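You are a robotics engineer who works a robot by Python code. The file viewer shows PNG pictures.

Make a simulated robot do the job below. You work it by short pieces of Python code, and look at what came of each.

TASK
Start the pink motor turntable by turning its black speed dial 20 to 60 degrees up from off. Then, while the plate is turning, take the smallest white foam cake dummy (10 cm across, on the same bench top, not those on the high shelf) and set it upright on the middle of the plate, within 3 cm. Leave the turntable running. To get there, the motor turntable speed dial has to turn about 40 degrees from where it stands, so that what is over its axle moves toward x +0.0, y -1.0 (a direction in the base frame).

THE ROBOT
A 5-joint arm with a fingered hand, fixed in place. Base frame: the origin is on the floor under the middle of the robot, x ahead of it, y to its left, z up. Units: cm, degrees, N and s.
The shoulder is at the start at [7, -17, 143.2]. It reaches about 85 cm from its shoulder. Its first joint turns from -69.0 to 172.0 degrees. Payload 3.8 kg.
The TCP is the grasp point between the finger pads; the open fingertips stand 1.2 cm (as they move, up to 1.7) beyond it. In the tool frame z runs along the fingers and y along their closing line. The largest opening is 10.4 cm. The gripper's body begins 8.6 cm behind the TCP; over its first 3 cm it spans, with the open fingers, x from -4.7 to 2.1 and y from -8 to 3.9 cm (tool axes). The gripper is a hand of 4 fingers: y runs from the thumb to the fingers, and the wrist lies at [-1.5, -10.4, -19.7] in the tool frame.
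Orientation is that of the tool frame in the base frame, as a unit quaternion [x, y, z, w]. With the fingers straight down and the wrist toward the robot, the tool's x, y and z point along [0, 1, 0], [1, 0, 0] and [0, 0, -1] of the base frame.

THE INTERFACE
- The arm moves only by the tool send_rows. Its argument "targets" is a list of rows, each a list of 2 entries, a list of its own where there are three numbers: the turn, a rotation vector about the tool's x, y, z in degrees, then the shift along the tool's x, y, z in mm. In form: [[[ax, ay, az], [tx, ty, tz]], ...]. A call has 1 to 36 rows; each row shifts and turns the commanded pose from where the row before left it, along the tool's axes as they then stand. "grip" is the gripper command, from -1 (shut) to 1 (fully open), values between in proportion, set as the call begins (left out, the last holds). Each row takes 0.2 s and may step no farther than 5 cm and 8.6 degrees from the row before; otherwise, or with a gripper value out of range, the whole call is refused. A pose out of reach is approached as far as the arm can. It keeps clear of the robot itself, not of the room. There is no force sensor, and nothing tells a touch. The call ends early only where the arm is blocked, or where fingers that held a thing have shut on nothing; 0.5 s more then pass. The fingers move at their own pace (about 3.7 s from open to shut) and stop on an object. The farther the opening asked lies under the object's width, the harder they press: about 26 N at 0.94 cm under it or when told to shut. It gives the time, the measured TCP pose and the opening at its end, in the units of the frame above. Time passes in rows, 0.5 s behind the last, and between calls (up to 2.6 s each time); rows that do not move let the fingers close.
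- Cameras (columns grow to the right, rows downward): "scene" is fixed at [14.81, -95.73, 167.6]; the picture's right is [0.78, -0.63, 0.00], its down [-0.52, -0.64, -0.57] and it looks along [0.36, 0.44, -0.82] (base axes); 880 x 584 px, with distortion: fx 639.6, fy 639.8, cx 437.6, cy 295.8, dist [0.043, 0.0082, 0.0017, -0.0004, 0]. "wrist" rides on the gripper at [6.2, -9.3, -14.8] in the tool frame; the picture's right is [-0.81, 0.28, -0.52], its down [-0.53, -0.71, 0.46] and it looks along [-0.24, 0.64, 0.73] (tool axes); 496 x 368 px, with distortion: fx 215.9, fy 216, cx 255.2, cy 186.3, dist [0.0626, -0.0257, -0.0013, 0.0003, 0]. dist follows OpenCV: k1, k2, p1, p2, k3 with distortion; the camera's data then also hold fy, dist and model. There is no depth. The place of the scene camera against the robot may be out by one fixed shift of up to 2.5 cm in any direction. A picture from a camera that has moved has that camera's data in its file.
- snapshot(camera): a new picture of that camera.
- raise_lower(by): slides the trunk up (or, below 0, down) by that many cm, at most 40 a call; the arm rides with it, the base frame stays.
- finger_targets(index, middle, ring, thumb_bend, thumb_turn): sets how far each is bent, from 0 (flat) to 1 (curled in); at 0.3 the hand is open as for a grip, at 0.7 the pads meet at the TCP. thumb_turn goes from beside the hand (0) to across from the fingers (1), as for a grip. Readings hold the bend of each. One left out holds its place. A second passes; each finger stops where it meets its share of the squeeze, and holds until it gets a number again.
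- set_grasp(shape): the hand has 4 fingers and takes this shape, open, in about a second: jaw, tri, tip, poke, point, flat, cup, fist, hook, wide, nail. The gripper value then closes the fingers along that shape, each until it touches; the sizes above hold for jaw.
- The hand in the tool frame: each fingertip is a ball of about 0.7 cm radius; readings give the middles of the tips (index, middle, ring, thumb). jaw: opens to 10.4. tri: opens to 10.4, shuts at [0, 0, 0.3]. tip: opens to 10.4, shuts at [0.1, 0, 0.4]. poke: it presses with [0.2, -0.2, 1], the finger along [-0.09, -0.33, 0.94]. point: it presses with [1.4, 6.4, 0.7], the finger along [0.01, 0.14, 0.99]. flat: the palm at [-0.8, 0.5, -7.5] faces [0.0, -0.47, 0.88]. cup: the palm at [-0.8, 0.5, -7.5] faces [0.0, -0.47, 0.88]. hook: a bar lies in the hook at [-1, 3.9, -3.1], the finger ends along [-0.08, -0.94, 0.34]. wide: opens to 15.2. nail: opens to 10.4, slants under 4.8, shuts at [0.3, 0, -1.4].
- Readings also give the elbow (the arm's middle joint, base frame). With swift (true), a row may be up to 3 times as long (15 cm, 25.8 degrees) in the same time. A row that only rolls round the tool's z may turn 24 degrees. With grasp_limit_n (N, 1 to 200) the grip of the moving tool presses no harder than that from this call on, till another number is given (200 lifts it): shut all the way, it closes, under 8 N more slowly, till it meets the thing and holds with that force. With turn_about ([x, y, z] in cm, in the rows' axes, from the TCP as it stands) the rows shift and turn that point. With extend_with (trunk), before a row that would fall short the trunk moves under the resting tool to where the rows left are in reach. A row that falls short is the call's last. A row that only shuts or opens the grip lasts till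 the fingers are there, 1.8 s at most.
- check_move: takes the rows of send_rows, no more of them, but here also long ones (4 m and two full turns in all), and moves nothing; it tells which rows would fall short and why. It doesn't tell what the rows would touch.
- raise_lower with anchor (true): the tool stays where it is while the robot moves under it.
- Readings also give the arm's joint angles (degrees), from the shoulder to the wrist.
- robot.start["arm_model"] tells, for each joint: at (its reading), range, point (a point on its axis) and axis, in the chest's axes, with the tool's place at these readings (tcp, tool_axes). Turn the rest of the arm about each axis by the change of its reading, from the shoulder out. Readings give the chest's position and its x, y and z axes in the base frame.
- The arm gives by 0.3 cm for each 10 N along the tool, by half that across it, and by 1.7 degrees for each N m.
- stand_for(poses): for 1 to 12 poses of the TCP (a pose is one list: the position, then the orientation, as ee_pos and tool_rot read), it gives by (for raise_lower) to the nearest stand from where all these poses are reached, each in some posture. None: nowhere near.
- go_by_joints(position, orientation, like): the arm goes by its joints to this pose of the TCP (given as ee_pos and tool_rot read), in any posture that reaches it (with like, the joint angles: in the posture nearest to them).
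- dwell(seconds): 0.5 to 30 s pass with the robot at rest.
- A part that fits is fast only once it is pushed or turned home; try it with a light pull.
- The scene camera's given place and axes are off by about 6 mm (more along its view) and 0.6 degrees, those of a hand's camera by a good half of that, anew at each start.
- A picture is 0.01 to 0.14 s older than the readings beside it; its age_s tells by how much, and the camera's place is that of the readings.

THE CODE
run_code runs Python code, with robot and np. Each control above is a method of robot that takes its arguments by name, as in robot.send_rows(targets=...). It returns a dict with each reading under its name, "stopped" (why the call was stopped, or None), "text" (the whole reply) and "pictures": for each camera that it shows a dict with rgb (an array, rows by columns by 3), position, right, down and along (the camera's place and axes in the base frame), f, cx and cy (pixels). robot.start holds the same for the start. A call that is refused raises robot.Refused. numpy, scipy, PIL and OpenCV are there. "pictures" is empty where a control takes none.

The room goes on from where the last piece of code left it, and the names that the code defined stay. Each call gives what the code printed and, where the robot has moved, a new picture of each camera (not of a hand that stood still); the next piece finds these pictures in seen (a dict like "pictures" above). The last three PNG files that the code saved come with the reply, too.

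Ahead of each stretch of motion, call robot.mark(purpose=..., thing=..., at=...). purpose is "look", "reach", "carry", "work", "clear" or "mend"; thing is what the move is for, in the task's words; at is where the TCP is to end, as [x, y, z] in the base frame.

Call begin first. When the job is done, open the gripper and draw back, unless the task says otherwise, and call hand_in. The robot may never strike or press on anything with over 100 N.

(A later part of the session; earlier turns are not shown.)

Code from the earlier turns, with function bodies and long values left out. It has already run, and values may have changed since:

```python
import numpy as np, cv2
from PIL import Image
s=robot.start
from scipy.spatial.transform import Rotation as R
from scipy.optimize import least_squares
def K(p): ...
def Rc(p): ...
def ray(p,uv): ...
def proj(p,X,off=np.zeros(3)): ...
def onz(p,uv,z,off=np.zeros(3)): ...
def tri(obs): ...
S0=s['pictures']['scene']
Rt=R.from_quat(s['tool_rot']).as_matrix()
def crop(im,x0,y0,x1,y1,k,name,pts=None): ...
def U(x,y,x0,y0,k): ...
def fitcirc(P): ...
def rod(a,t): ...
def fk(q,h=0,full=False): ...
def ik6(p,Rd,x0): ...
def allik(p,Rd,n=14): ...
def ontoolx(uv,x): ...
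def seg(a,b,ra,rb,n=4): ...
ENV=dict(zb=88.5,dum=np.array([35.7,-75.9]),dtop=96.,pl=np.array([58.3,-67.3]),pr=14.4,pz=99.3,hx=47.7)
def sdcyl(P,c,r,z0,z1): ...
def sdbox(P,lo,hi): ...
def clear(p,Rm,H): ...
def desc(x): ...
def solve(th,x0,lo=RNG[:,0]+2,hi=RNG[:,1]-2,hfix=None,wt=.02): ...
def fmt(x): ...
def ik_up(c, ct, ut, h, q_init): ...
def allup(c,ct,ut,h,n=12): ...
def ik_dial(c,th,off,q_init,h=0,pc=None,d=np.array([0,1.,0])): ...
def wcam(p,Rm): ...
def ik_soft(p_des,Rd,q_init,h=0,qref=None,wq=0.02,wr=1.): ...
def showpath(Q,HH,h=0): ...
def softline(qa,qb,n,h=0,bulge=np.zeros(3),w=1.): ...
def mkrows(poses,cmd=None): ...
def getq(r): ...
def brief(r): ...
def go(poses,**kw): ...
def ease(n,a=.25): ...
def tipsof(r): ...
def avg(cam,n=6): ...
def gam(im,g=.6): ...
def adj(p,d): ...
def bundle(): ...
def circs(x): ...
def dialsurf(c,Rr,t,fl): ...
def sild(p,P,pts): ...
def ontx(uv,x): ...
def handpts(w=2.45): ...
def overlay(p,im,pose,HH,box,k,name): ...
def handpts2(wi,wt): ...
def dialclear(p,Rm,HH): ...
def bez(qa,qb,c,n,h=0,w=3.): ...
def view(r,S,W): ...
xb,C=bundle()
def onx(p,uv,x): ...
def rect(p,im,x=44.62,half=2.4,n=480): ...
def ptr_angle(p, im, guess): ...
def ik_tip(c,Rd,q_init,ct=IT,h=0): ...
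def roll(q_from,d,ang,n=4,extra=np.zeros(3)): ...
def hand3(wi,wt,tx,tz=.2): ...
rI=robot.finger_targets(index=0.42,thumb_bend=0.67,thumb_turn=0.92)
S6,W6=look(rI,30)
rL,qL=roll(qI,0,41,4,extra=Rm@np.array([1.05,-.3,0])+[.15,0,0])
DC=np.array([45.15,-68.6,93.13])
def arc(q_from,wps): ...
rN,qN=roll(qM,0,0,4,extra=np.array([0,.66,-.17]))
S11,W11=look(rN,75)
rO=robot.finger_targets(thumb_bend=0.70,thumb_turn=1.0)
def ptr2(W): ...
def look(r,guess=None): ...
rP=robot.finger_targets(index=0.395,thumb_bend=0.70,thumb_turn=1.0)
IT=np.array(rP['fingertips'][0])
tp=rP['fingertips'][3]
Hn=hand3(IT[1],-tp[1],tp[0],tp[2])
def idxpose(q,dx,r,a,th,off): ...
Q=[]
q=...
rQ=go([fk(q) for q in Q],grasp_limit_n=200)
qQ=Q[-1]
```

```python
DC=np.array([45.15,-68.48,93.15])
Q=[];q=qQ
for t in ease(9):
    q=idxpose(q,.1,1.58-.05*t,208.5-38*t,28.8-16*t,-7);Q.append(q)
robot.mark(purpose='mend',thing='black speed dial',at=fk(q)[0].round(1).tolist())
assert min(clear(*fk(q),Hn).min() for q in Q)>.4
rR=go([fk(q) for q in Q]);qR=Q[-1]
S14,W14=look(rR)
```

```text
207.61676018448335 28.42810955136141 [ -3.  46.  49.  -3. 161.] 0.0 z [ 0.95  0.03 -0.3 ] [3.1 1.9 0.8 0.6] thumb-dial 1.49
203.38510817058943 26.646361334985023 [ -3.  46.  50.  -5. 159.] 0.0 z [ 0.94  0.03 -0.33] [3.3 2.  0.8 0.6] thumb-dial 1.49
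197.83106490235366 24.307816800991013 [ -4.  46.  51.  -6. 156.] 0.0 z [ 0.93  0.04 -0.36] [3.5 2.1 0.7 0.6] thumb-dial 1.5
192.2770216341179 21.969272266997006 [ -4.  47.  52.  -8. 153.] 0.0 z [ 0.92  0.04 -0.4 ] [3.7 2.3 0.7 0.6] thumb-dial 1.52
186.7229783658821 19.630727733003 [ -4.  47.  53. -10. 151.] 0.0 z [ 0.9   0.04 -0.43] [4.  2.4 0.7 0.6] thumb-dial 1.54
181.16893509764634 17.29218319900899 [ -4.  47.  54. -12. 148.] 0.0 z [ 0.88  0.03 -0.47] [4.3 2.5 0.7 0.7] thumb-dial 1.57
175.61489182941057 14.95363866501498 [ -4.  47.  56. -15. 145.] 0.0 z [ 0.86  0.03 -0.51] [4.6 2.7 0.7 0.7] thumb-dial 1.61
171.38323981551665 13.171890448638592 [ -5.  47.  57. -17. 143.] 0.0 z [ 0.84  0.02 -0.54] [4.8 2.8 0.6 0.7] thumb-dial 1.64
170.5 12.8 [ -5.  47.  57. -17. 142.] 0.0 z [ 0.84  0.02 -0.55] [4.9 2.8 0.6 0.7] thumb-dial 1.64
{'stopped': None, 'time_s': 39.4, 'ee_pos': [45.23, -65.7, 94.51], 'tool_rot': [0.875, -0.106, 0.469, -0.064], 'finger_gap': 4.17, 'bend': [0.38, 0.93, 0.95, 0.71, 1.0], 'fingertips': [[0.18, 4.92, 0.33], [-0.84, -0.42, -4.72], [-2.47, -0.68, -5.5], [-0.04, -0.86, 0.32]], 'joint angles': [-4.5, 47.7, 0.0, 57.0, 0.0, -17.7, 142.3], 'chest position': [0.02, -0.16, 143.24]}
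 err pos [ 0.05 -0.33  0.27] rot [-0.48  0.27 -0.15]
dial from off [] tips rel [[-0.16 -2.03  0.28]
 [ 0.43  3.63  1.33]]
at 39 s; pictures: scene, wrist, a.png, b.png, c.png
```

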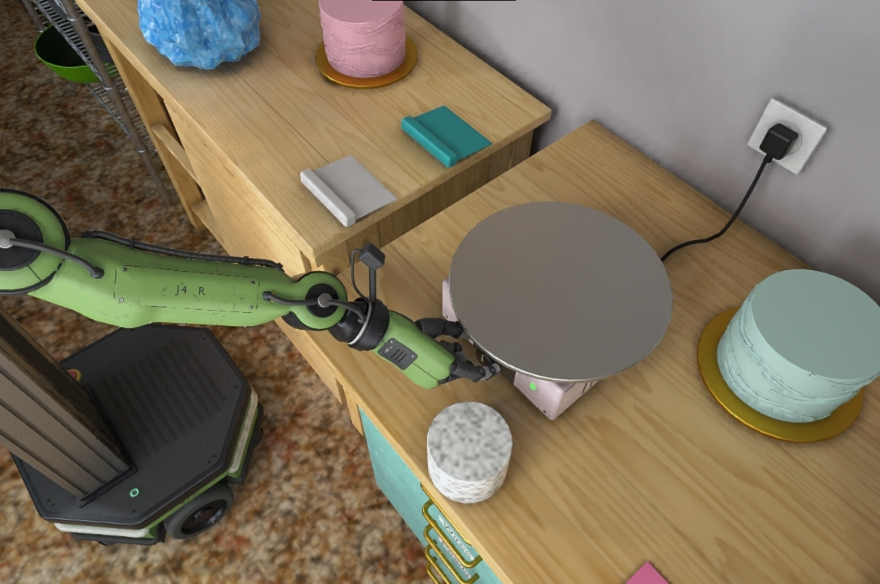

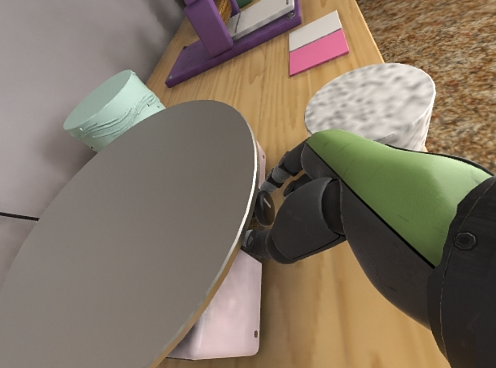

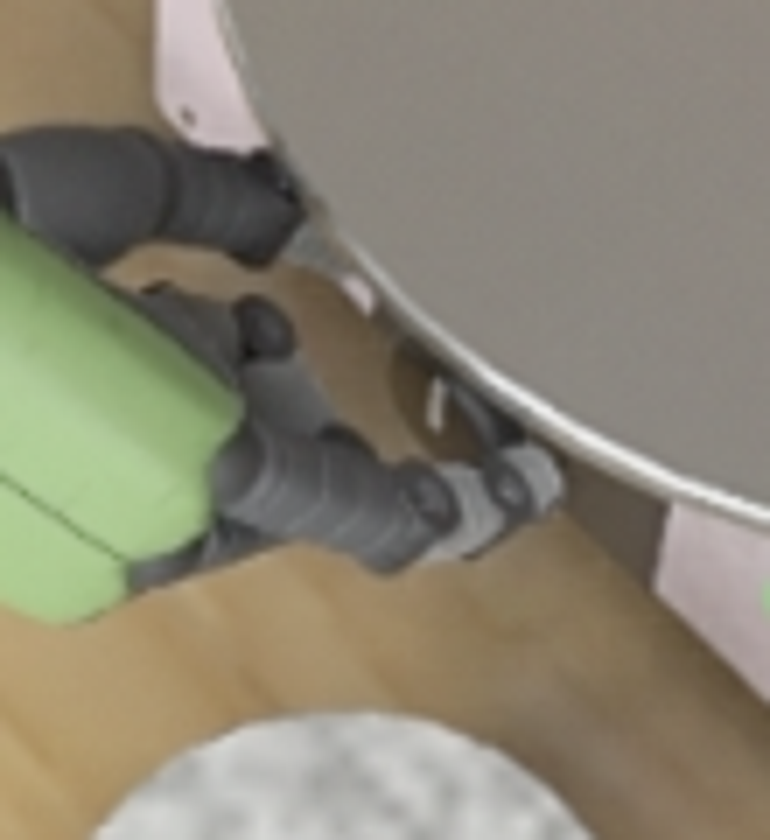

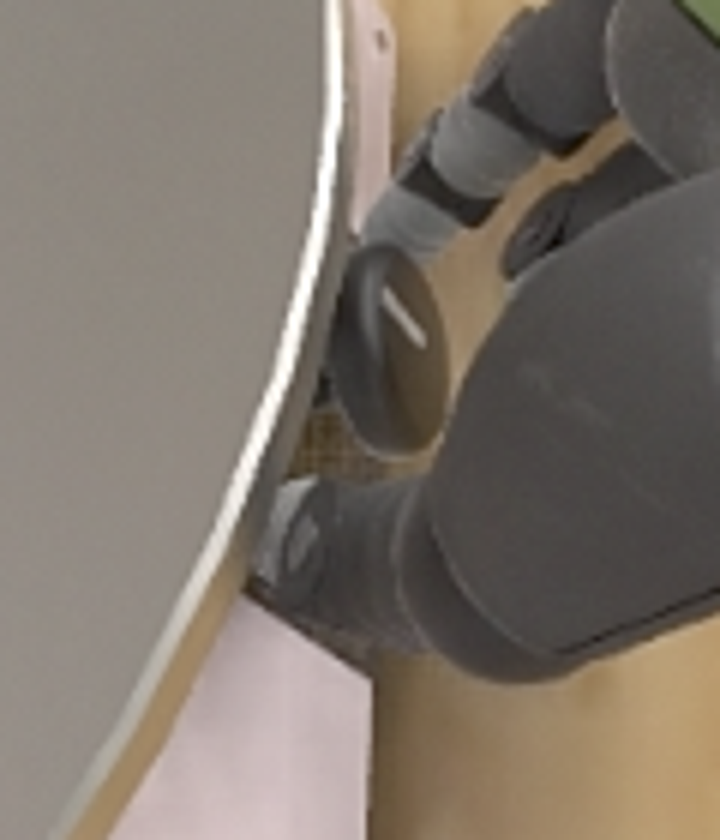

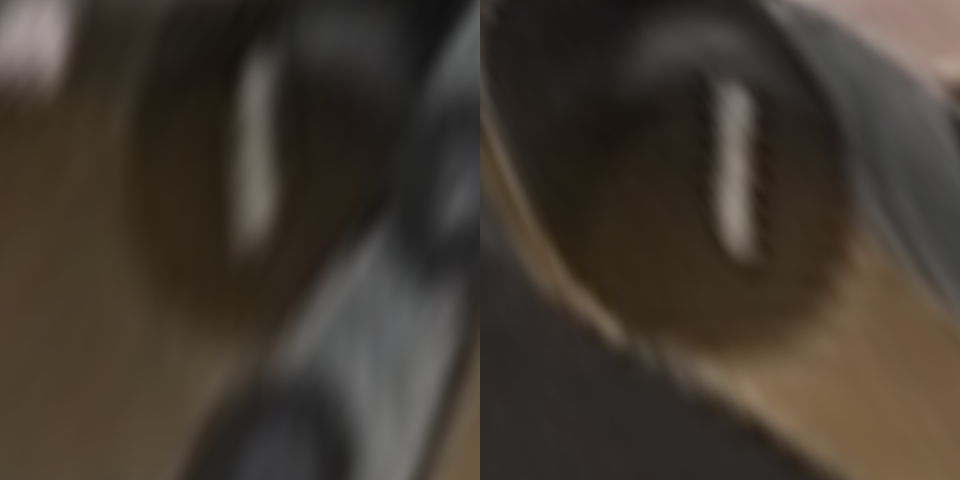

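```python
for dth,doff in ((5,0),(8,2),(8,5),(11,6)):
    q=qR
    for t in (.5,1): q=idxpose(q,.1+.1*t,1.53,170.5-20*t,12.8-dth*t,-7+doff*t)
    p,Rm=fk(q);P=p+Hn[:,:3]@Rm.T;d=sdcyl(P,ENV['pl']+[0,-.3],ENV['pr'],97.9,98.7)-Hn[:,3];i=np.argsort(d)[:3];print('   ',i,d[i],P[i].round(1).tolist())
```

```text
160.5 10.3 [ -5.  48.  59. -21. 139.] 0.0 z [ 0.81  0.01 -0.59] [5.3 3.  0.5 0.7] thumb-dial 1.75
150.5 7.800000000000001 [ -4.  48.  60. -24. 136.] 0.0 z [ 0.77 -0.01 -0.64] [5.6 3.2 0.3 0.6] thumb-dial 1.88
    [ 4 54 53] [0.43 0.43 0.44] [[43.4, -62.9, 97.2], [43.4, -62.9, 97.2], [43.8, -63.1, 96.7]]
160.5 8.8 [ -5.  48.  58. -21. 137.] 0.0 z [ 0.79  0.01 -0.61] [5.3 2.9 0.6 0.8] thumb-dial 1.73
150.5 4.800000000000001 [ -4.  48.  60. -25. 131.] 0.0 z [ 0.74 -0.01 -0.68] [5.5 3.1 0.6 0.8] thumb-dial 1.84
    [ 4 54 53] [0.65 0.65 0.7 ] [[43.2, -62.9, 97.0], [43.2, -62.9, 97.0], [43.6, -63.1, 96.5]]
160.5 8.8 [ -5.  48.  58. -18. 137.] 0.0 z [ 0.8   0.03 -0.6 ] [5.3 2.6 0.8 0.9] thumb-dial 1.73
150.5 4.800000000000001 [ -5.  48.  59. -19. 131.] 0.0 z [ 0.76  0.03 -0.65] [5.5 2.6 0.9 0.9] thumb-dial 1.83
    [53 15 14] [0.98 0.98 0.98] [[43.2, -63.1, 96.5], [42.4, -69.9, 96.5], [42.4, -69.9, 96.5]]
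160.5 7.300000000000001 [ -5.  48.  58. -19. 135.] 0.0 z [ 0.78  0.02 -0.62] [5.3 2.6 0.8 1. ] thumb-dial 1.71
150.5 1.8000000000000007 [ -5.  48.  60. -23. 126.] 0.0 z [ 0.71  0.01 -0.7 ] [5.3 2.8 0.7 0.9] thumb-dial 1.78
    [15 14  4] [0.7  0.7  1.08] [[42.5, -69.8, 96.7], [42.5, -69.8, 96.7], [42.9, -62.9, 96.7]]
at 39 s; pictures: none, as the robot has not moved
```

```python
Q=[];q=qR
for t in ease(6):
    q=idxpose(q,.1+.1*t,1.53,170.5-20*t,12.8-7*t,-7+4*t);Q.append(q)
robot.mark(purpose='mend',thing='black speed dial',at=fk(q)[0].round(1).tolist())
rS=go([fk(q) for q in Q]);qS=Q[-1]
S15,W15=look(rS)
```

```text
169.25 12.3625 [ -5.  47.  57. -17. 142.] 0.0 z [ 0.83  0.02 -0.55] [4.9 2.8 0.6 0.7] thumb-dial 1.66
164.875 10.83125 [ -5.  48.  57. -18. 140.] 0.0 z [ 0.82  0.02 -0.57] [5.1 2.7 0.7 0.8] thumb-dial 1.7
160.5 9.3 [ -5.  48.  58. -18. 138.] 0.0 z [ 0.8   0.03 -0.59] [5.3 2.7 0.7 0.9] thumb-dial 1.74
156.125 7.76875 [ -5.  48.  58. -19. 136.] 0.0 z [ 0.79  0.03 -0.61] [5.4 2.7 0.7 0.9] thumb-dial 1.79
151.75 6.237500000000001 [ -5.  48.  59. -20. 134.] 0.0 z [ 0.77  0.03 -0.64] [5.6 2.7 0.8 0.9] thumb-dial 1.83
150.5 5.800000000000001 [ -5.  48.  59. -20. 133.] 0.0 z [ 0.77  0.02 -0.64] [5.6 2.7 0.8 0.9] thumb-dial 1.85
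{'stopped': None, 'time_s': 41.1, 'ee_pos': [45.17, -65.32, 94.71], 'tool_rot': [0.904, -0.039, 0.424, -0.034], 'finger_gap': 4.04, 'bend': [0.39, 0.93, 0.95, 0.71, 1.0], 'fingertips': [[0.84, 4.67, 0.39], [-0.84, -0.42, -4.72], [-2.47, -0.68, -5.5], [-0.04, -0.86, 0.32]], 'joint angles': [-5.4, 48.5, 0.0, 59.1, 0.0, -19.4, 132.8], 'chest position': [0.07, -0.04, 143.18]}
 err pos [ 0.24 -0.18  0.46] rot [-0.38 -0.34  0.58]
dial from off [(38.7, 2850, array([41.1,  6.3]))] tips rel [[ 0.66 -1.56  1.51]
 [ 0.28  4.03  1.41]]
at 41 s; pictures: scene, wrist, a.png, b.png, c.png
```

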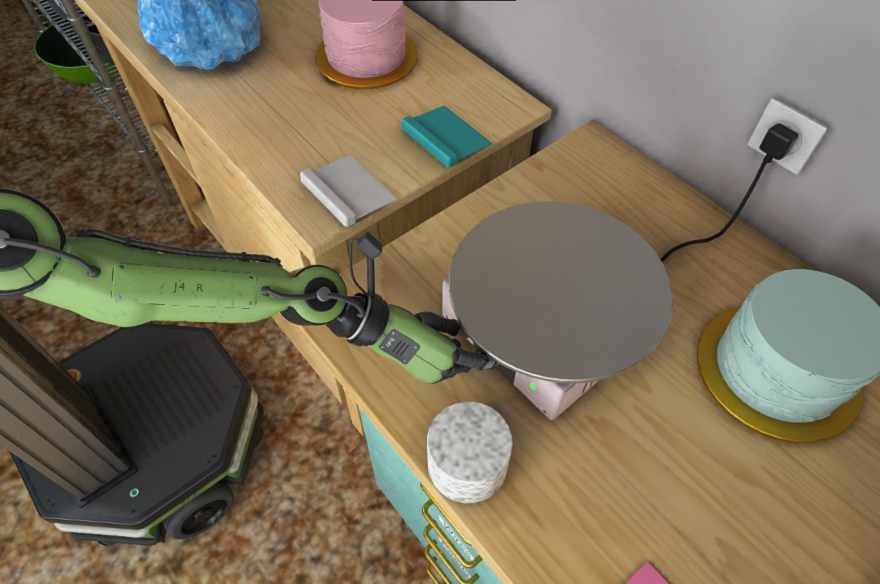

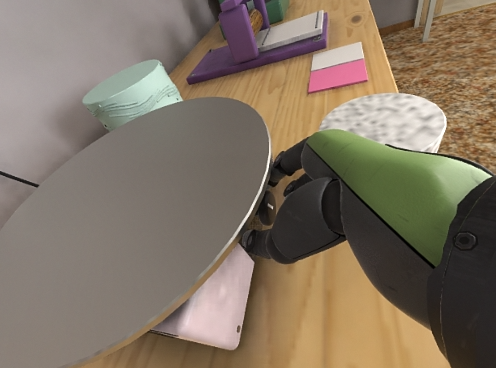

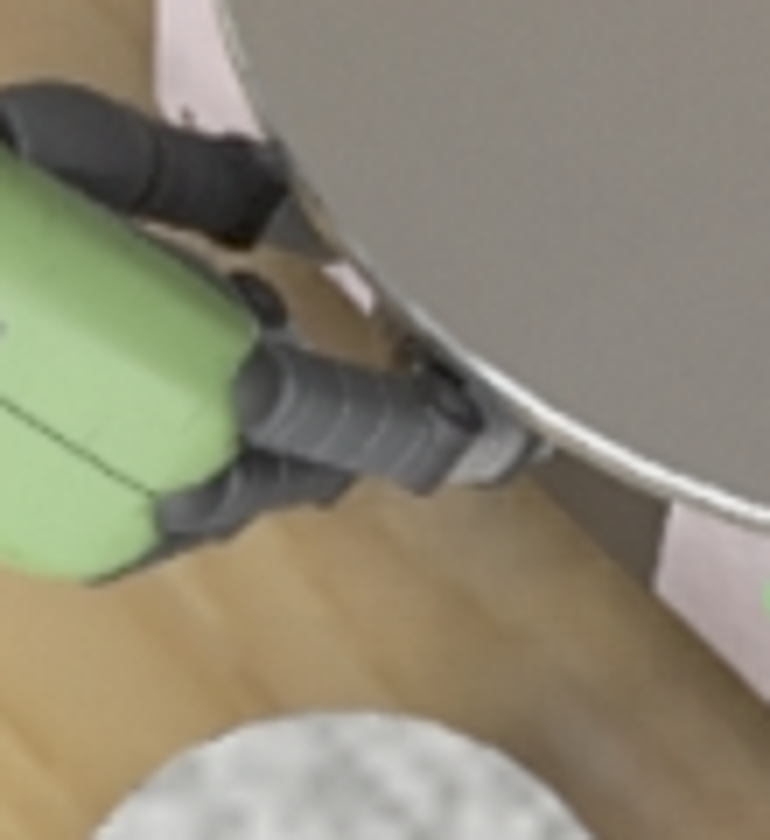

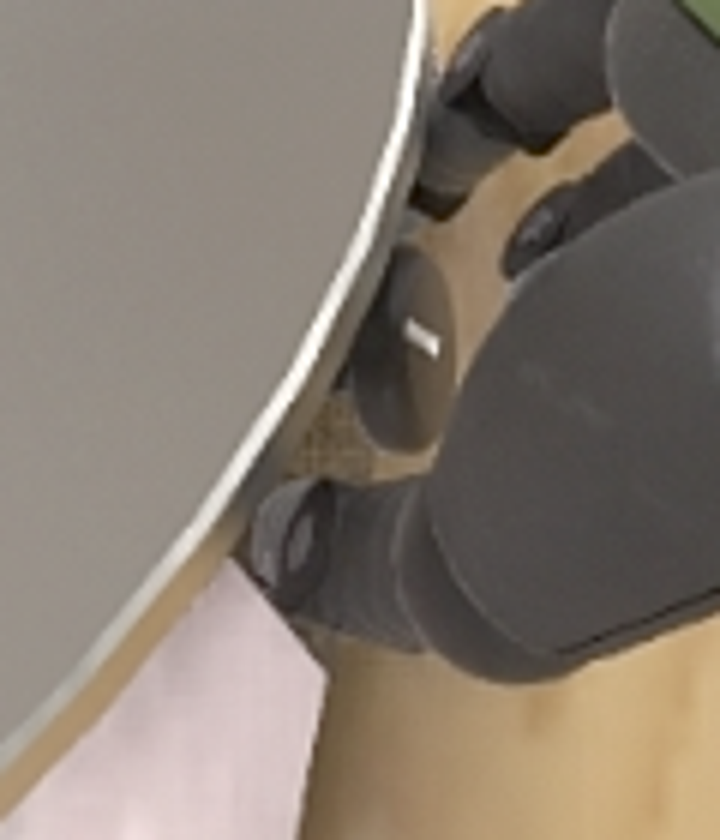

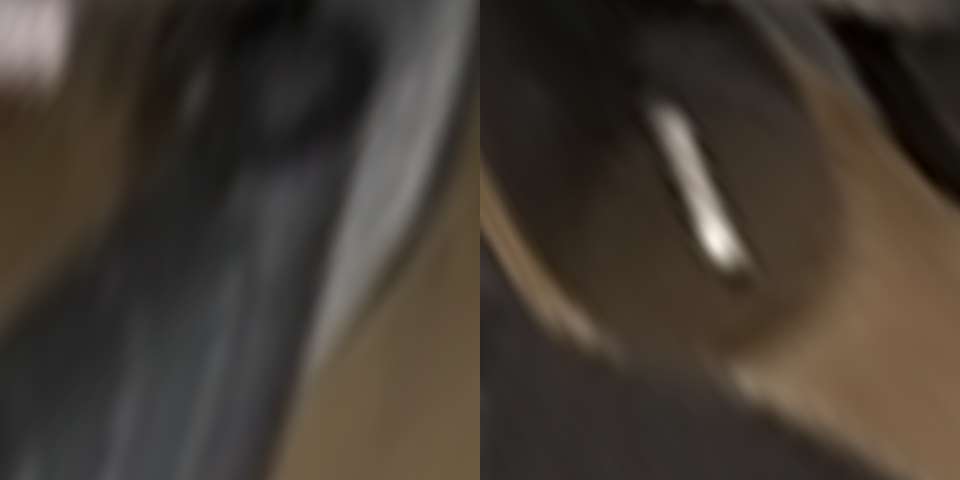

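```python
def shift(a,b,box):
    x0,y0,x1,y1=box;A=a[y0:y1,x0:x1].mean(2).astype(np.float32);B=b[y0:y1,x0:x1].mean(2).astype(np.float32)
    return cv2.findTransformECC(A,B,np.eye(2,3,dtype=np.float32),cv2.MOTION_TRANSLATION)[1][:,2]
print('dummy shift px',shift(S0['rgb'],S15['rgb'],(440,415,500,470)))
def edgefit(p,im,c,z,r,angs,span=.9,ch=lambda im:im[...,0].astype(np.float32)-im[...,2]):
    g=cv2.GaussianBlur(ch(im).astype(np.float32),(0,0),.8);P=[];rr=np.linspace(r-span,r+span,91)
    for a in np.radians(angs):
        X=np.c_[c[0]+rr*np.cos(a),c[1]+rr*np.sin(a),np.full(len(rr),z)];uv=proj(p,X).astype(np.float32)
        from scipy.ndimage import map_coordinates,gaussian_filter1d
        v=map_coordinates(g,[uv[:,1],uv[:,0]],order=1);d=np.abs(gaussian_filter1d(v,5,order=1));P.append(X[np.argmax(d)])
    return np.array(P)
for im in (S0['rgb'],S15['rgb']):
    P=edgefit(C['S'],im,(58.2,-68.2),98.68,14.5,np.arange(-100,125,6))
    print(least_squares(lambda c:np.linalg.norm(P[:,:2]-c[:2],axis=1)-c[2],[58,-68,14.5],loss='soft_l1',f_scale=.05).x)
def handjaw(w,tz=.3):
    H=[]
    ti=(0,-w*.65-1.75,tz-2.2);tm=(0,-w*.3-3.1,-5.8)
    H+=seg((0,-w,tz),ti,.78,.95,3)+seg(ti,tm,.95,1.2,4)+seg(tm,(0,-3.5,-9),1.2,2,3)
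    for x,dz in ((.6,0),(-1.1,.1),(-2.8,-.35)):
        ip=(x,w*.5+2.2,tz*.5-3.9+dz);H+=seg((x,w,tz+dz),ip,.7,1,5)+seg(ip,(x-.2,2.8,-7.5),1,1.1,4)
    for x in (-3.2,.6):
        H+=seg((x,2.4,-8.6),(x,-3,-11.5),1.5,1.6,4)+seg((x,1,-8),(x,-4,-10),1.5,1.5,3)
    H+=seg((-1.5,-6.,-13.9),(-1.5,-10.4,-19.7),3.5,4.,4)+[np.array([6.4,-10,-15.6,2.3])]
    return np.array(H)
ENV['pl']=np.array([58.25,-68.35]);ct=np.array([-.55,0,.25]);DU=np.array([35.57,-76.42]);ZG=92.0
for a in (22,25,28,32):
    ut=np.array([np.sin(np.radians(a)),0,-np.cos(np.radians(a))])
    for nm,c,qi in (('pre',[*DU,ZG+6],[9,49,38,-39,129]),('pick',[*DU,ZG],[9,49,38,-39,129]),('lift',[*DU,ZG+14],[9,49,50,-50,129]),('place',[58.25,-68.35,ZG+11],[37,41,38,-43,94])):
        q,e=ik_up(np.array(c),ct,ut,0,np.array(qi,float));p,Rm=fk(q)
        print(a,nm,q.round(0),round(e,3),'yaw',round(np.degrees(np.arctan2(Rm[1,1],Rm[0,1]))),clear(p,Rm,handjaw(8.3,-1.3)).round(1),clear(p,Rm,handjaw(5.7)).round(1))
```

```text
dummy shift px [-0.01 -0.01]
[ 58.14 -68.21  14.61]
[ 58.18 -68.38  14.61]
22 pre [ 29.  50.  28. -64. 118.] 0.0 yaw -139 [10.8  4.4  1.5  5.2] [9.  1.7 3.3 6.2]
22 pick [ 33.  48.   8. -33. 101.] 0.0 yaw -118 [4.6 0.9 5.  6.8] [ 3.  -0.7  6.   7.5]
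22 lift [ 34.  54.  37. -84. 122.] 0.0 yaw -152 [18.8 11.5  8.3 10.9] [17.   9.5  7.6 10.5]
22 place [ 56.  41.  10. -36.  66.] 0.548 yaw -87 [15.7 16.7  4.7  6.7] [14.2 16.5  3.2  5.2]
25 pre [ 26.  50.  32. -65. 123.] 0.0 yaw -141 [10.7  4.4  1.4  5.1] [8.9 1.6 3.3 6.1]
25 pick [ 26.  48.  18. -39. 112.] 0.0 yaw -123 [4.5 0.8 4.7 6.3] [ 2.9 -0.7  5.8  7.1]
25 lift [ 31.  54.  40. -85. 127.] 0.0 yaw -153 [18.6 11.4  8.3 10.9] [16.9  9.4  7.6 10.5]
25 place [ 56.  41.  10. -34.  70.] 0.164 yaw -89 [15.4 16.4  4.4  6.4] [14.  16.4  3.   5. ]
28 pre [ 23.  50.  36. -66. 128.] 0.0 yaw -142 [10.6  4.3  1.4  5.1] [8.8 1.5 3.2 6. ]
28 pick [ 21.  48.  25. -41. 118.] 0.0 yaw -124 [4.4 0.8 4.7 6.2] [ 2.8 -0.7  5.8  7. ]
28 lift [ 28.  54.  43. -85. 131.] 0.0 yaw -155 [18.5 11.2  8.2 10.9] [16.8  9.3  7.6 10.5]
28 place [ 49.  41.  20. -38.  79.] 0.0 yaw -93 [15.2 15.9  4.2  6.2] [13.8 16.1  2.8  4.8]
32 pre [ 18.  50.  42. -65. 134.] 0.0 yaw -141 [10.4  4.2  1.5  5.1] [8.7 1.4 3.2 6.1]
32 pick [ 15.  48.  31. -40. 124.] 0.0 yaw -123 [4.2 0.7 4.9 6.4] [ 2.7 -0.7  6.1  7.1]
32 lift [ 24.  54.  47. -85. 137.] 0.0 yaw -155 [18.3 11.   8.2 10.8] [16.7  9.1  7.7 10.5]
32 place [ 43.  41.  28. -40.  87.] 0.0 yaw -96 [15.  15.4  4.   6. ] [13.7 15.7  2.7  4.7]
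at 41 s; pictures: none, as the robot has not moved
```

```python
aT=30;ut=np.array([np.sin(np.radians(aT)),0,-np.cos(np.radians(aT))])
qPre,_=ik_up(np.array([*DU,ZG+8]),ct,ut,0,np.array([20,50,40,-70,130.]));print('pre',qPre,fk(qPre)[0],clear(*fk(qPre),handjaw(8.3,-1.3)))
p,Rm=fk(qS);c0=p+Rm@IT;Q=[];q=qS
for d in [(.05,-.3,.22),(.05,-.8,.45),(-.3,-1.3,.65),(-1.3,-1.65,1.1),(-2.7,-1.9,1.9),(-3.9,-2.1,2.8),(-4.5,-2.2,3.4)]:
    q=ik_tip(c0+d,Rm,q,ct=IT);Q.append(q);pp,RR=fk(q)
    print(q.round(0),pp,RR[:,2],clear(pp,RR,Hn).round(1),round(dialclear(pp,RR,Hn[:9]),2),round(dialclear(pp,RR,Hn[9:54]),2))
assert min(clear(*fk(q),Hn).min() for q in Q)>.3
robot.mark(purpose='clear',thing='black speed dial',at=fk(q)[0].round(1).tolist())
rT=go([fk(q) for q in Q]);qT=Q[-1]
S16,W16=look(rT)
```

```text
pre [ 21.8   51.03  40.75 -71.66 132.33] [ 35.77 -76.71 100.49] [12.45  5.74  2.61  6.03]
[ -5.  48.  59. -20. 133.] [ 44.99 -65.44  94.46] [ 0.77  0.02 -0.64] [5.8 2.5 0.6 0.9] 1.61 -0.43
[ -5.  49.  58. -19. 133.] [ 45.   -65.94  94.66] [ 0.77  0.02 -0.64] [6.  2.2 0.4 0.9] 1.2 0.12
[ -5.  49.  57. -18. 133.] [ 44.65 -66.44  94.84] [ 0.77  0.01 -0.64] [6.2 1.8 0.4 1.2] 0.83 0.65
[ -8.  51.  59. -18. 136.] [ 43.65 -66.79  95.3 ] [ 0.77  0.02 -0.64] [6.7 1.4 0.8 2.2] 0.93 1.25
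[-13.  54.  63. -19. 141.] [ 42.24 -67.04  96.13] [ 0.77  0.02 -0.64] [7.5 1.1 1.4 3.6] 2.1 2.5
[-17.  57.  66. -20. 146.] [ 41.03 -67.25  97.07] [ 0.76  0.03 -0.64] [8.4 1.5 1.9 4.8] 3.45 3.86
[-20.  59.  68. -20. 149.] [ 40.43 -67.35  97.69] [ 0.76  0.03 -0.65] [9.  2.  2.3 5.5] 4.24 4.65
{'stopped': None, 'time_s': 43.1, 'ee_pos': [40.37, -67.33, 97.65], 'tool_rot': [0.907, -0.045, 0.416, -0.037], 'finger_gap': 4.0, 'bend': [0.39, 0.93, 0.95, 0.71, 1.0], 'fingertips': [[0.65, 4.67, 0.43], [-0.84, -0.42, -4.72], [-2.47, -0.68, -5.5], [-0.04, -0.86, 0.32]], 'joint angles': [-20.4, 58.9, 0.0, 68.4, 0.0, -20.6, 148.7], 'chest position': [0.07, -0.02, 143.19]}
 err pos [-0.06  0.02 -0.04] rot [-0.17  0.26  0.11]
dial from off [(37.9, 4546, array([46.2,  8.1]))] tips rel [[-4.27 -3.55  4.22]
 [-4.52  2.02  4.35]]
at 43 s; pictures: scene, wrist, a.png, b.png, c.png
```

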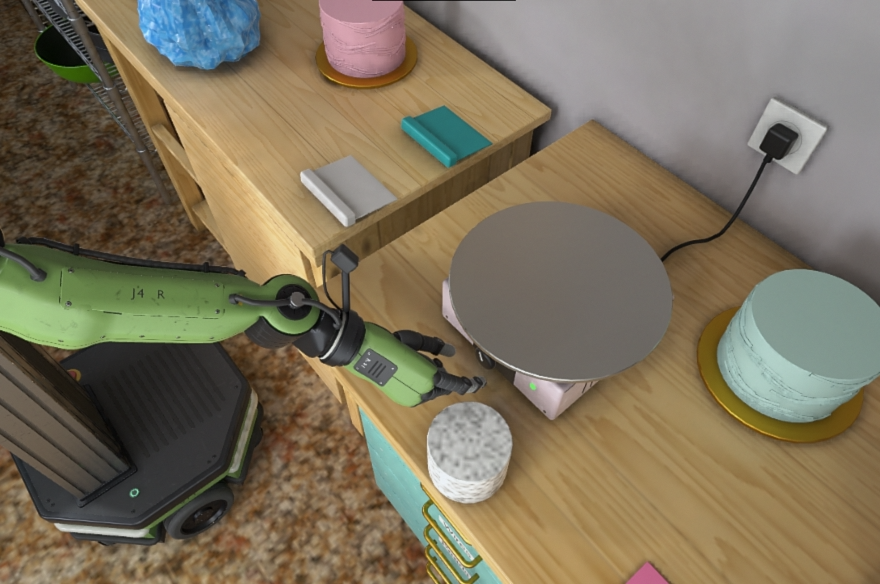

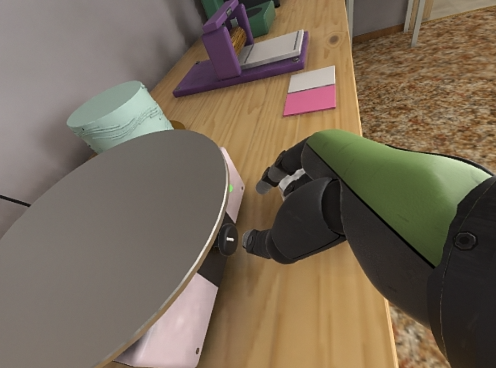

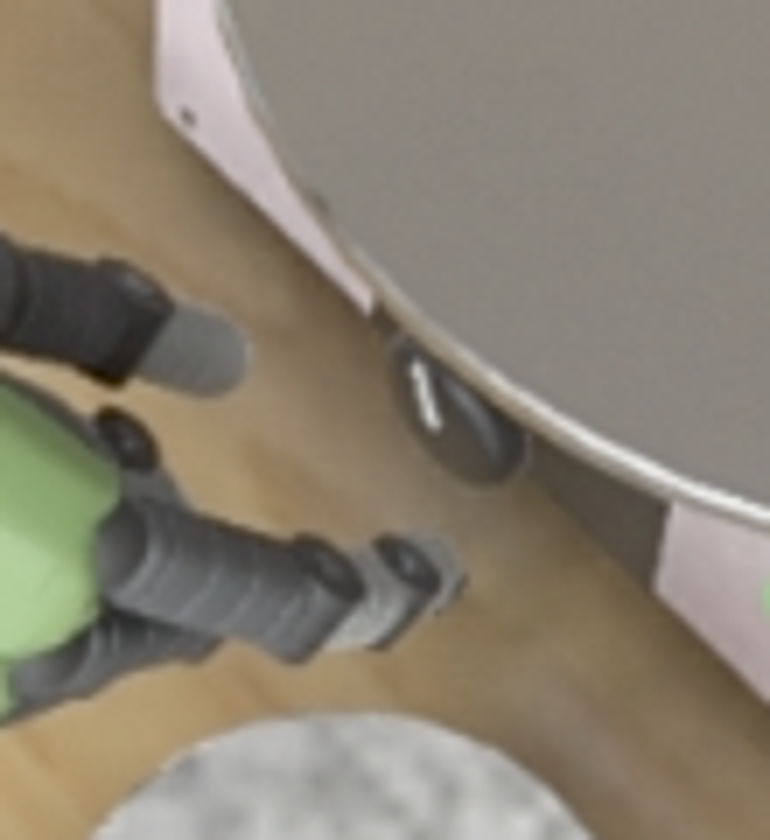

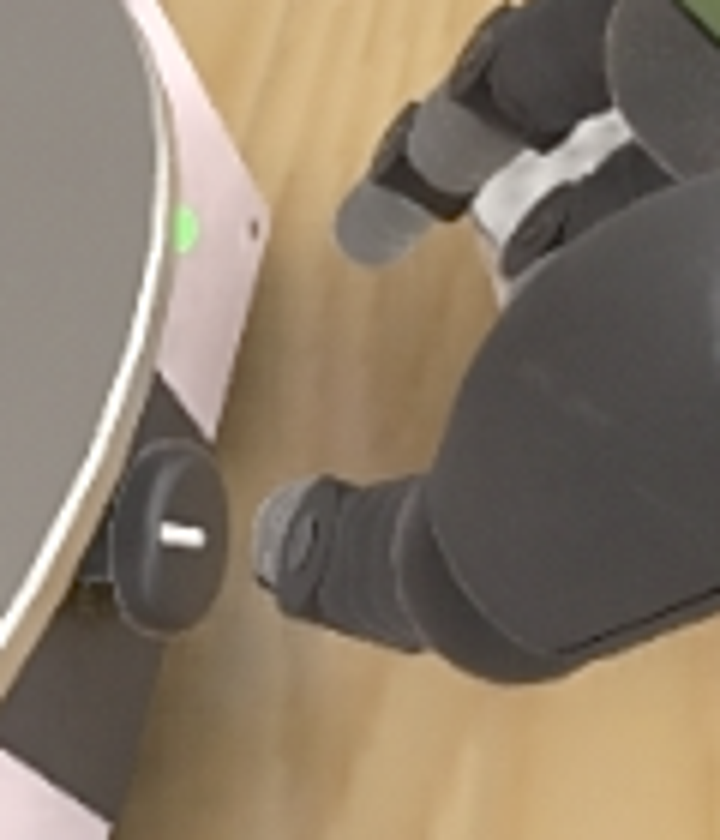

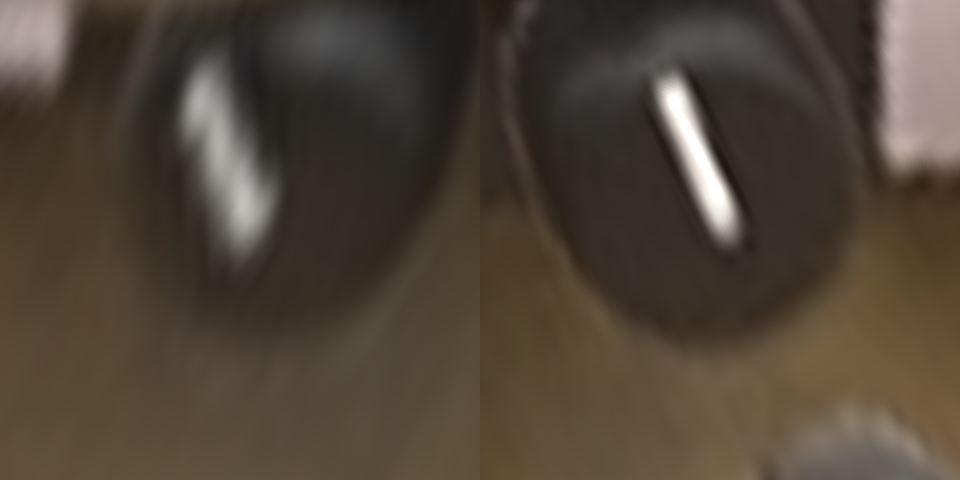

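```python
Q=bez(qT,qPre,[[39,-68.5,101],[36.5,-74,101.5]],15,w=1.5)
print([clear(*fk(q),Hn).round(1).tolist() for q in Q],np.abs(np.diff(Q,axis=0)).max(0))
rows=mkrows([fk(q) for q in Q]);print(max(np.linalg.norm(r[0]) for r in rows))
chk=robot.check_move(targets=rows)['text'];print(chk)
assert min(clear(*fk(q),Hn).min() for q in Q)>1.5 and chk.startswith('every')
robot.mark(purpose='reach',thing='smallest white foam cake dummy',at=[35.9,-76.6,92.5])
r=go([fk(q) for q in Q])
rU=robot.set_grasp(shape='wide');brief(rU)
S17=robot.snapshot(camera='scene')['pictures']['scene'];W17=robot.snapshot(camera='wrist')['pictures']['wrist']
def ring(c,z,r=5,n=36): a=np.linspace(0,2*np.pi,n,endpoint=False);return np.c_[c[0]+r*np.cos(a),c[1]+r*np.sin(a),np.full(n,z)]
crop(W17['rgb'],0,0,496,368,2,'a.png',proj(adj(W17,xb[6:12]),ring(DU,95.33)))
print(tipsof(rU)-[*DU,95.33])
```

```text
[[9.1, 2.0, 2.4, 5.5], [9.4, 2.3, 2.4, 5.6], [9.8, 2.7, 2.6, 6.1], [10.3, 3.3, 2.9, 6.6], [10.8, 3.9, 3.3, 7.0], [11.1, 4.3, 3.8, 7.5], [11.4, 4.1, 4.4, 8.0], [11.7, 4.1, 5.0, 8.5], [11.8, 4.2, 5.6, 8.9], [11.9, 4.3, 6.1, 9.3], [11.9, 4.3, 6.7, 9.7], [11.9, 4.3, 7.1, 10.0], [11.8, 4.2, 7.4, 10.2], [11.7, 4.1, 7.6, 10.2], [11.7, 4.1, 7.6, 10.2]] [7.23 2.2  6.64 7.98 1.75]
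8.7627879695905
every row is in reach
fingertips at the last pose, as now bent (base frame): [[32.3, -79.9, 100.5], [34.4, -73.8, 104.2], [33.6, -72.2, 104.1], [36.5, -76.3, 100.3]]
Traceback (most recent call last):
  File "code47", line 7, in <module>
    r=go([fk(q) for q in Q])
  File "code13", line 8, in go
    assert max(np.linalg.norm(r[0]) for r in rows)<8.5 and max(np.linalg.norm(r[1]) for r in rows)<49
           ^^^^^^^^^^^^^^^^^^^^^^^^^^^^^^^^^^^^^^^^^^^^^^^^^^^^^^^^^^^^^^^^^^^^^^^^^^^^^^^^^^^^^^^^^^
AssertionError
at 45 s; pictures: scene, wrist
```

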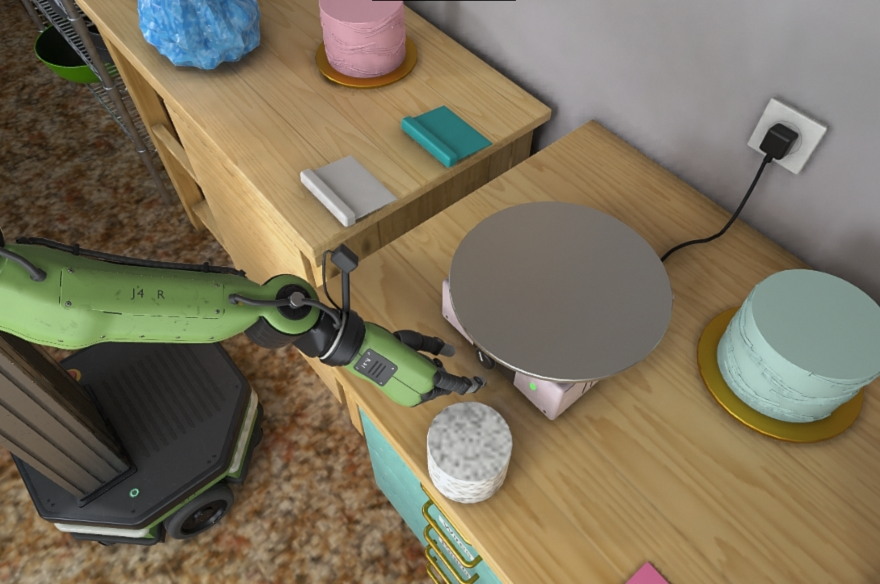

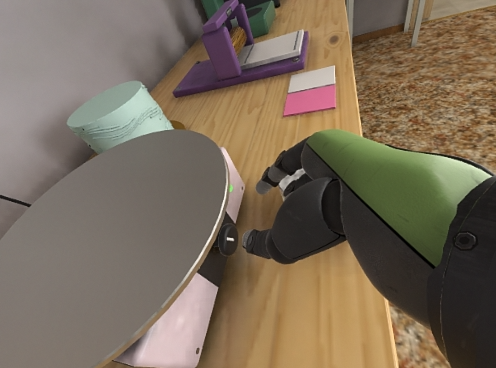

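```python
qPick,_=ik_up(np.array([*DU,ZG]),ct,ut,0,np.array([18,48,28,-40,121.]));pP,RP=fk(qPick)
qPre=ik_soft(pP+[0,0,7.],RP,qPick,wq=.0);p,Rm=fk(qPre);print(qPre,p,np.degrees(R.from_matrix(Rm@RP.T).as_rotvec()),Rm@ut)
for w,tz in ((8.3,-1.3),(5.7,.3),(3,.4),(1,.4)): print(clear(p,Rm,handjaw(w,tz)))
for q in softline(qPre,qPick,8,w=3): print(q.round(0),fk(q)[0],clear(*fk(q),handjaw(8.3,-1.3)).round(1),clear(*fk(q),handjaw(7.2,-.3)).round(1))
Q=bez(qT,qPre,[[39,-68.5,100.5],[36.5,-74,101]],13,w=1.5)
print(np.min([clear(*fk(q),Hn) for q in Q],0),max(np.linalg.norm(r[0]) for r in mkrows([fk(q) for q in Q])))
```

```text
[  5.1   53.6   53.96 -60.81 130.  ] [ 35.86 -76.62  99.49] [-6.99  2.28 -2.42] [0.04 0.12 0.99]
[11.09  4.67  2.74  6.49]
[10.06  2.53  3.95  7.08]
[9.93 2.33 5.98 8.66]
[9.69 2.09 7.1  9.88]
[  5.  53.  53. -60. 130.] [ 35.86 -76.62  99.27] [10.9  4.5  2.7  6.4] [10.2  3.2  3.   6.5]
[  7.  52.  50. -59. 128.] [ 35.87 -76.63  98.28] [10.   3.9  2.7  6.2] [9.3 2.5 3.1 6.3]
[  9.  51.  47. -56. 127.] [ 35.87 -76.63  97.13] [9.  3.3 2.7 6. ] [8.3 1.9 3.2 6.2]
[ 11.  50.  43. -53. 125.] [ 35.87 -76.64  95.98] [8.1 2.8 2.9 6. ] [7.3 1.5 3.6 6.2]
[ 13.  49.  38. -50. 124.] [ 35.87 -76.64  94.83] [7.  2.2 3.4 6. ] [6.  1.  4.1 6.3]
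[ 16.  49.  34. -46. 122.] [ 35.87 -76.63  93.68] [5.7 1.5 4.1 6.1] [4.7 0.6 4.7 6.3]
[ 18.  48.  29. -42. 121.] [ 35.86 -76.62  92.7 ] [4.6 0.9 4.6 6.2] [3.5 0.3 5.2 6.4]
[ 18.  48.  28. -41. 121.] [ 35.86 -76.62  92.49] [4.3 0.7 4.8 6.2] [3.3 0.2 5.3 6.4]
[9.08 2.04 2.37 5.5 ] 5.551091514287978
at 45 s; pictures: none, as the robot has not moved
```

```python
p0=np.array(s['ee_pos'])
for n,a,b in [('iPIP',(447,145),(1145,265)),('iDIP',(477,215),(1088,297)),('tIP',(160,365),(975,795))]:
    X,e=tri([(C['S'],U(*a,360,0,5)),(C['W0'],U(*b,0,100,4))]);print(n,Rt.T@(X-p0),e)
def onplane(r_,uv,x):
    Rm=R.from_quat(r_['tool_rot']).as_matrix();d=Rm.T@ray(C['S'],uv);o=Rm.T@(C['S']['position']-r_['ee_pos']);return o+d*(x-o[0])/d[0]
print('bend .35',[onplane(rL,U(*a,420,300,9),x) for a,x in (((668,697),.62),((612,738),1.4),((467,790),1.5))])
print('bend .42',[onplane(rI,U(*a,420,300,9),x) for a,x in (((622,660),.67),((580,735),1.4),((455,810),1.5))])
print('ring .3',[onplane(s,U(*a,360,0,5),x) for a,x in (((572,311),-2.75),((597,260),-3.5),((590,175),-3.6))])
print('thumb .3',[onplane(s,U(*a,360,0,5),x) for a,x in (((145,450),0),((160,365),0),((183,215),0))])
```

```text
iPIP [ 0.88  4.75 -3.55] [array([ 0.2, -0.5]), array([-0.4,  0.7])]
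iDIP [ 0.81  5.75 -1.07] [array([-0.1,  0.1]), array([ 0.1, -0.1])]
tIP [ 0.28 -5.28 -1.82] [array([-0.6,  0.4]), array([ 1.1, -1.4])]
bend .35 [array([0.62, 5.38, 0.47]), array([ 1.4 ,  5.18, -1.15]), array([ 1.5 ,  4.63, -3.74])]
bend .42 [array([0.67, 4.4 , 0.39]), array([ 1.4 ,  4.8 , -1.22]), array([ 1.5 ,  4.71, -3.7 ])]
ring .3 [array([-2.75,  6.05,  0.  ]), array([-3.5 ,  6.11, -1.88]), array([-3.6 ,  5.57, -4.55])]
thumb .3 [array([ 0.  , -6.01,  0.13]), array([ 0.  , -5.37, -2.08]), array([ 0.  , -4.42, -5.81])]
at 45 s; pictures: none, as the robot has not moved
```

```python
ZG=93.35;ct=np.array([-.8,0,.2])
qPick,_=ik_up(np.array([*DU,ZG]),ct,ut,0,qPick);pP,RP=fk(qPick)
qPre=ik_soft(pP+[0,0,5.7],RP,qPick,wq=.0);print(qPick,qPre,clear(*fk(qPre),handjaw(1,.4)))
Q=bez(qT,qPre,[[39,-68.5,100.5],[36.5,-74,101]],12,w=1.5)
assert min(clear(*fk(q),Hn).min() for q in Q)>1.5
robot.mark(purpose='reach',thing='smallest white foam cake dummy',at=pP.round(1).tolist())
r=go([fk(q) for q in Q])
rU=robot.set_grasp(shape='wide');brief(rU)
S17=robot.snapshot(camera='scene')['pictures']['scene'];W17=robot.snapshot(camera='wrist')['pictures']['wrist']
def ring(c,z,r=5,n=36): a=np.linspace(0,2*np.pi,n,endpoint=False);return np.c_[c[0]+r*np.cos(a),c[1]+r*np.sin(a),np.full(n,z)]
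crop(W17['rgb'],0,0,496,368,2,'a.png',proj(adj(W17,xb[6:12]),np.vstack([ring(DU,95.33),ring(DU,87.7)])))
print(tipsof(rU)-[*DU,95.33])
```

```text
[ 18.17  48.4   31.35 -47.11 123.55] [  9.58  52.69  50.54 -63.23 128.95] [9.83 2.23 6.89 9.7 ]
{'stopped': None, 'time_s': 47.8, 'ee_pos': [36.0, -76.59, 99.63], 'tool_rot': [0.906, -0.323, 0.236, 0.139], 'finger_gap': 4.0, 'bend': [0.39, 0.93, 0.95, 0.71, 1.0], 'fingertips': [[0.65, 4.67, 0.43], [-0.84, -0.42, -4.72], [-2.47, -0.68, -5.5], [-0.04, -0.86, 0.32]], 'joint angles': [9.6, 52.7, 0.0, 50.8, 0.0, -63.7, 129.1], 'chest position': [0.06, -0.02, 143.19]}
 err pos [-0.04  0.2   0.01] rot [-0.03  0.01 -0.24]
{'stopped': None, 'time_s': 48.7, 'ee_pos': [35.98, -76.57, 99.67], 'tool_rot': [0.906, -0.323, 0.236, 0.14], 'finger_gap': 14.86, 'bend': [0.15, 0.2, 0.21, 0.0, 1.0], 'fingertips': [[0.59, 8.08, -1.4], [-1.09, 7.66, -1.08], [-2.85, 7.4, -1.07], [-0.15, -8.24, -1.32]], 'joint angles': [9.3, 52.8, 0.0, 51.1, 0.0, -63.8, 129.3], 'chest position': [0.06, -0.02, 143.19]}
 err pos [-0.06  0.22  0.05] rot [-0.13  0.04 -0.27]
[[-4.92 -5.97  6.65]
 [-5.68 -4.91  5.47]
 [-6.71 -3.8   4.52]
 [ 5.23  6.66  4.55]]
at 49 s; pictures: scene, wrist, a.png
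```

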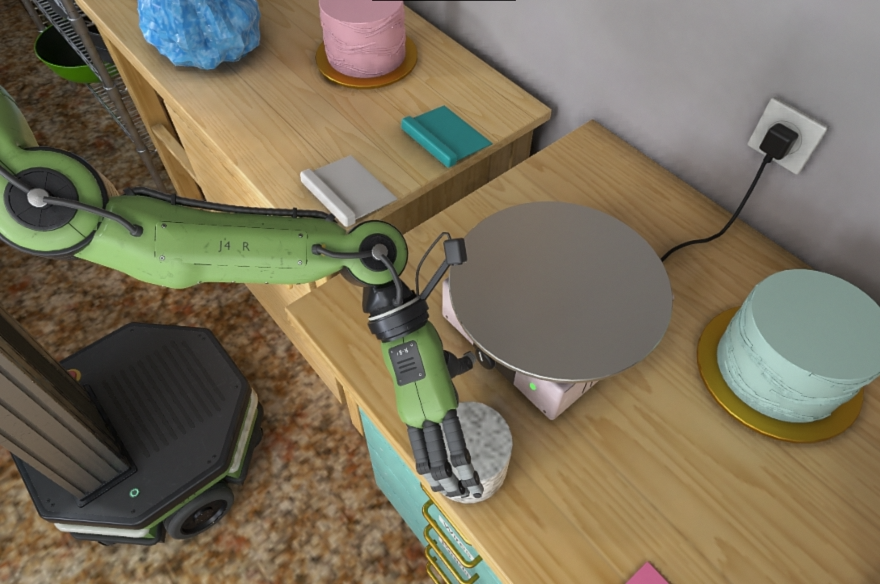

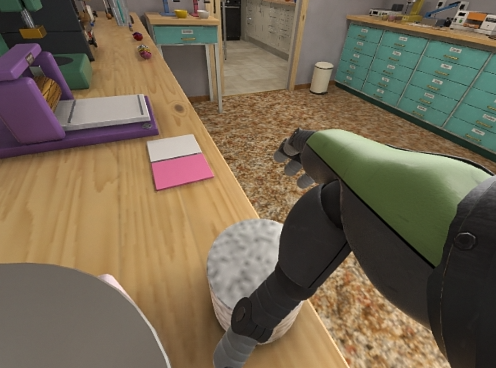

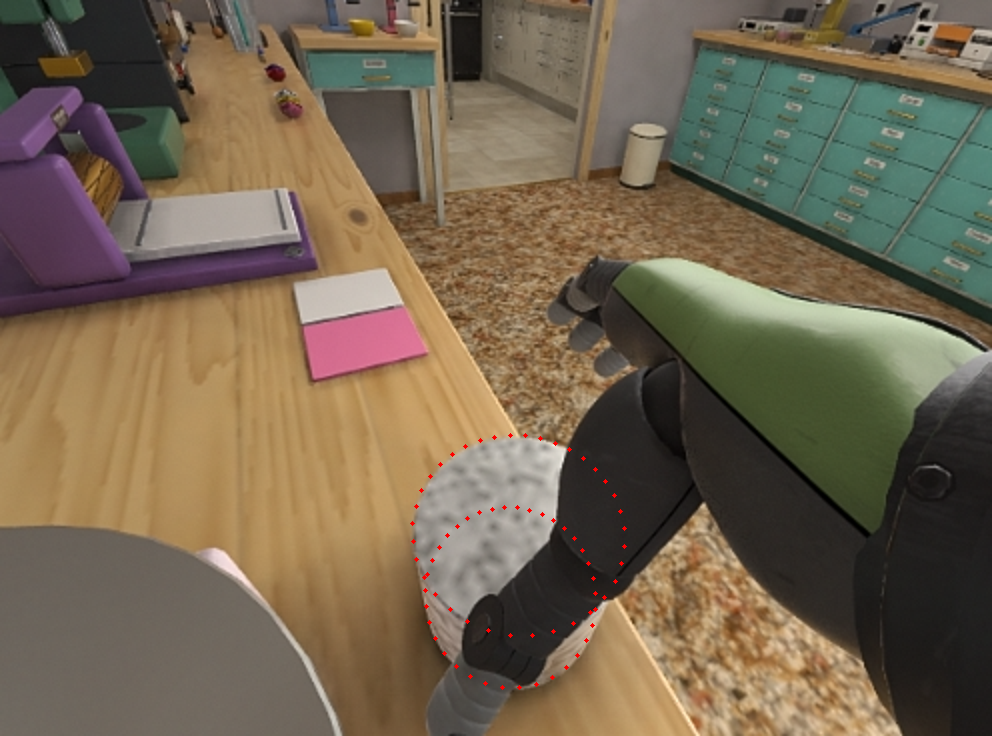

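```python
Q=softline(qPre,qPick,7,w=3)
r=go([fk(q) for q in Q],grip=0.78,grasp_limit_n=12)
rV=go([fk(qPick)]*6,grip=0.16)
print(tipsof(rV)-[*DU,95.33],np.linalg.norm((tipsof(rV)-[*DU,95.33])[:,:2],axis=1))
S18=robot.snapshot(camera='scene')['pictures']['scene'];W18=robot.snapshot(camera='wrist')['pictures']['wrist']
crop(W18['rgb'],150,110,400,368,4,'a.png',proj(adj(W18,xb[6:12]),np.vstack([ring(DU,95.33),ring(DU,87.7)])))
crop(S18['rgb'],380,360,540,530,6,'b.png',proj(C['S'],np.vstack([ring(DU,95.33),ring(DU,87.7)])))
```

```text
{'stopped': None, 'time_s': 52.6, 'ee_pos': [36.03, -76.73, 94.01], 'tool_rot': [0.913, -0.317, 0.242, 0.087], 'finger_gap': 13.52, 'bend': [0.21, 0.21, 0.19, 0.0, 1.0], 'fingertips': [[0.59, 7.42, -0.71], [-1.08, 7.56, -0.59], [-2.77, 7.52, -1.04], [0.03, -7.51, -0.73]], 'joint angles': [17.8, 48.5, 0.0, 32.1, 0.0, -47.9, 123.7], 'chest position': [0.06, -0.01, 143.19]}
 err pos [-0.01  0.06  0.09] rot [-0.12  0.35 -0.12]
{'stopped': None, 'time_s': 54.9, 'ee_pos': [36.33, -76.79, 94.23], 'tool_rot': [0.911, -0.319, 0.246, 0.085], 'finger_gap': 9.93, 'bend': [0.34, 0.34, 0.37, 0.33, 0.97], 'fingertips': [[0.75, 5.53, 0.37], [-1.08, 5.41, 0.41], [-2.74, 4.93, 0.01], [0.06, -5.99, 0.15]], 'joint angles': [18.7, 48.5, 0.0, 31.1, 0.0, -47.2, 123.5], 'chest position': [-0.02, 0.03, 143.17]}
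 err pos [ 0.29 -0.    0.31] rot [-0.02 -0.22 -0.3 ]
[[-2.04 -5.21 -1.05]
 [-3.18 -4.15 -2.01]
 [-4.16 -2.75 -2.5 ]
 [ 4.59  4.23 -1.19]] [5.6  5.22 4.99 6.25]
at 55 s; pictures: scene, wrist, a.png, b.png
```

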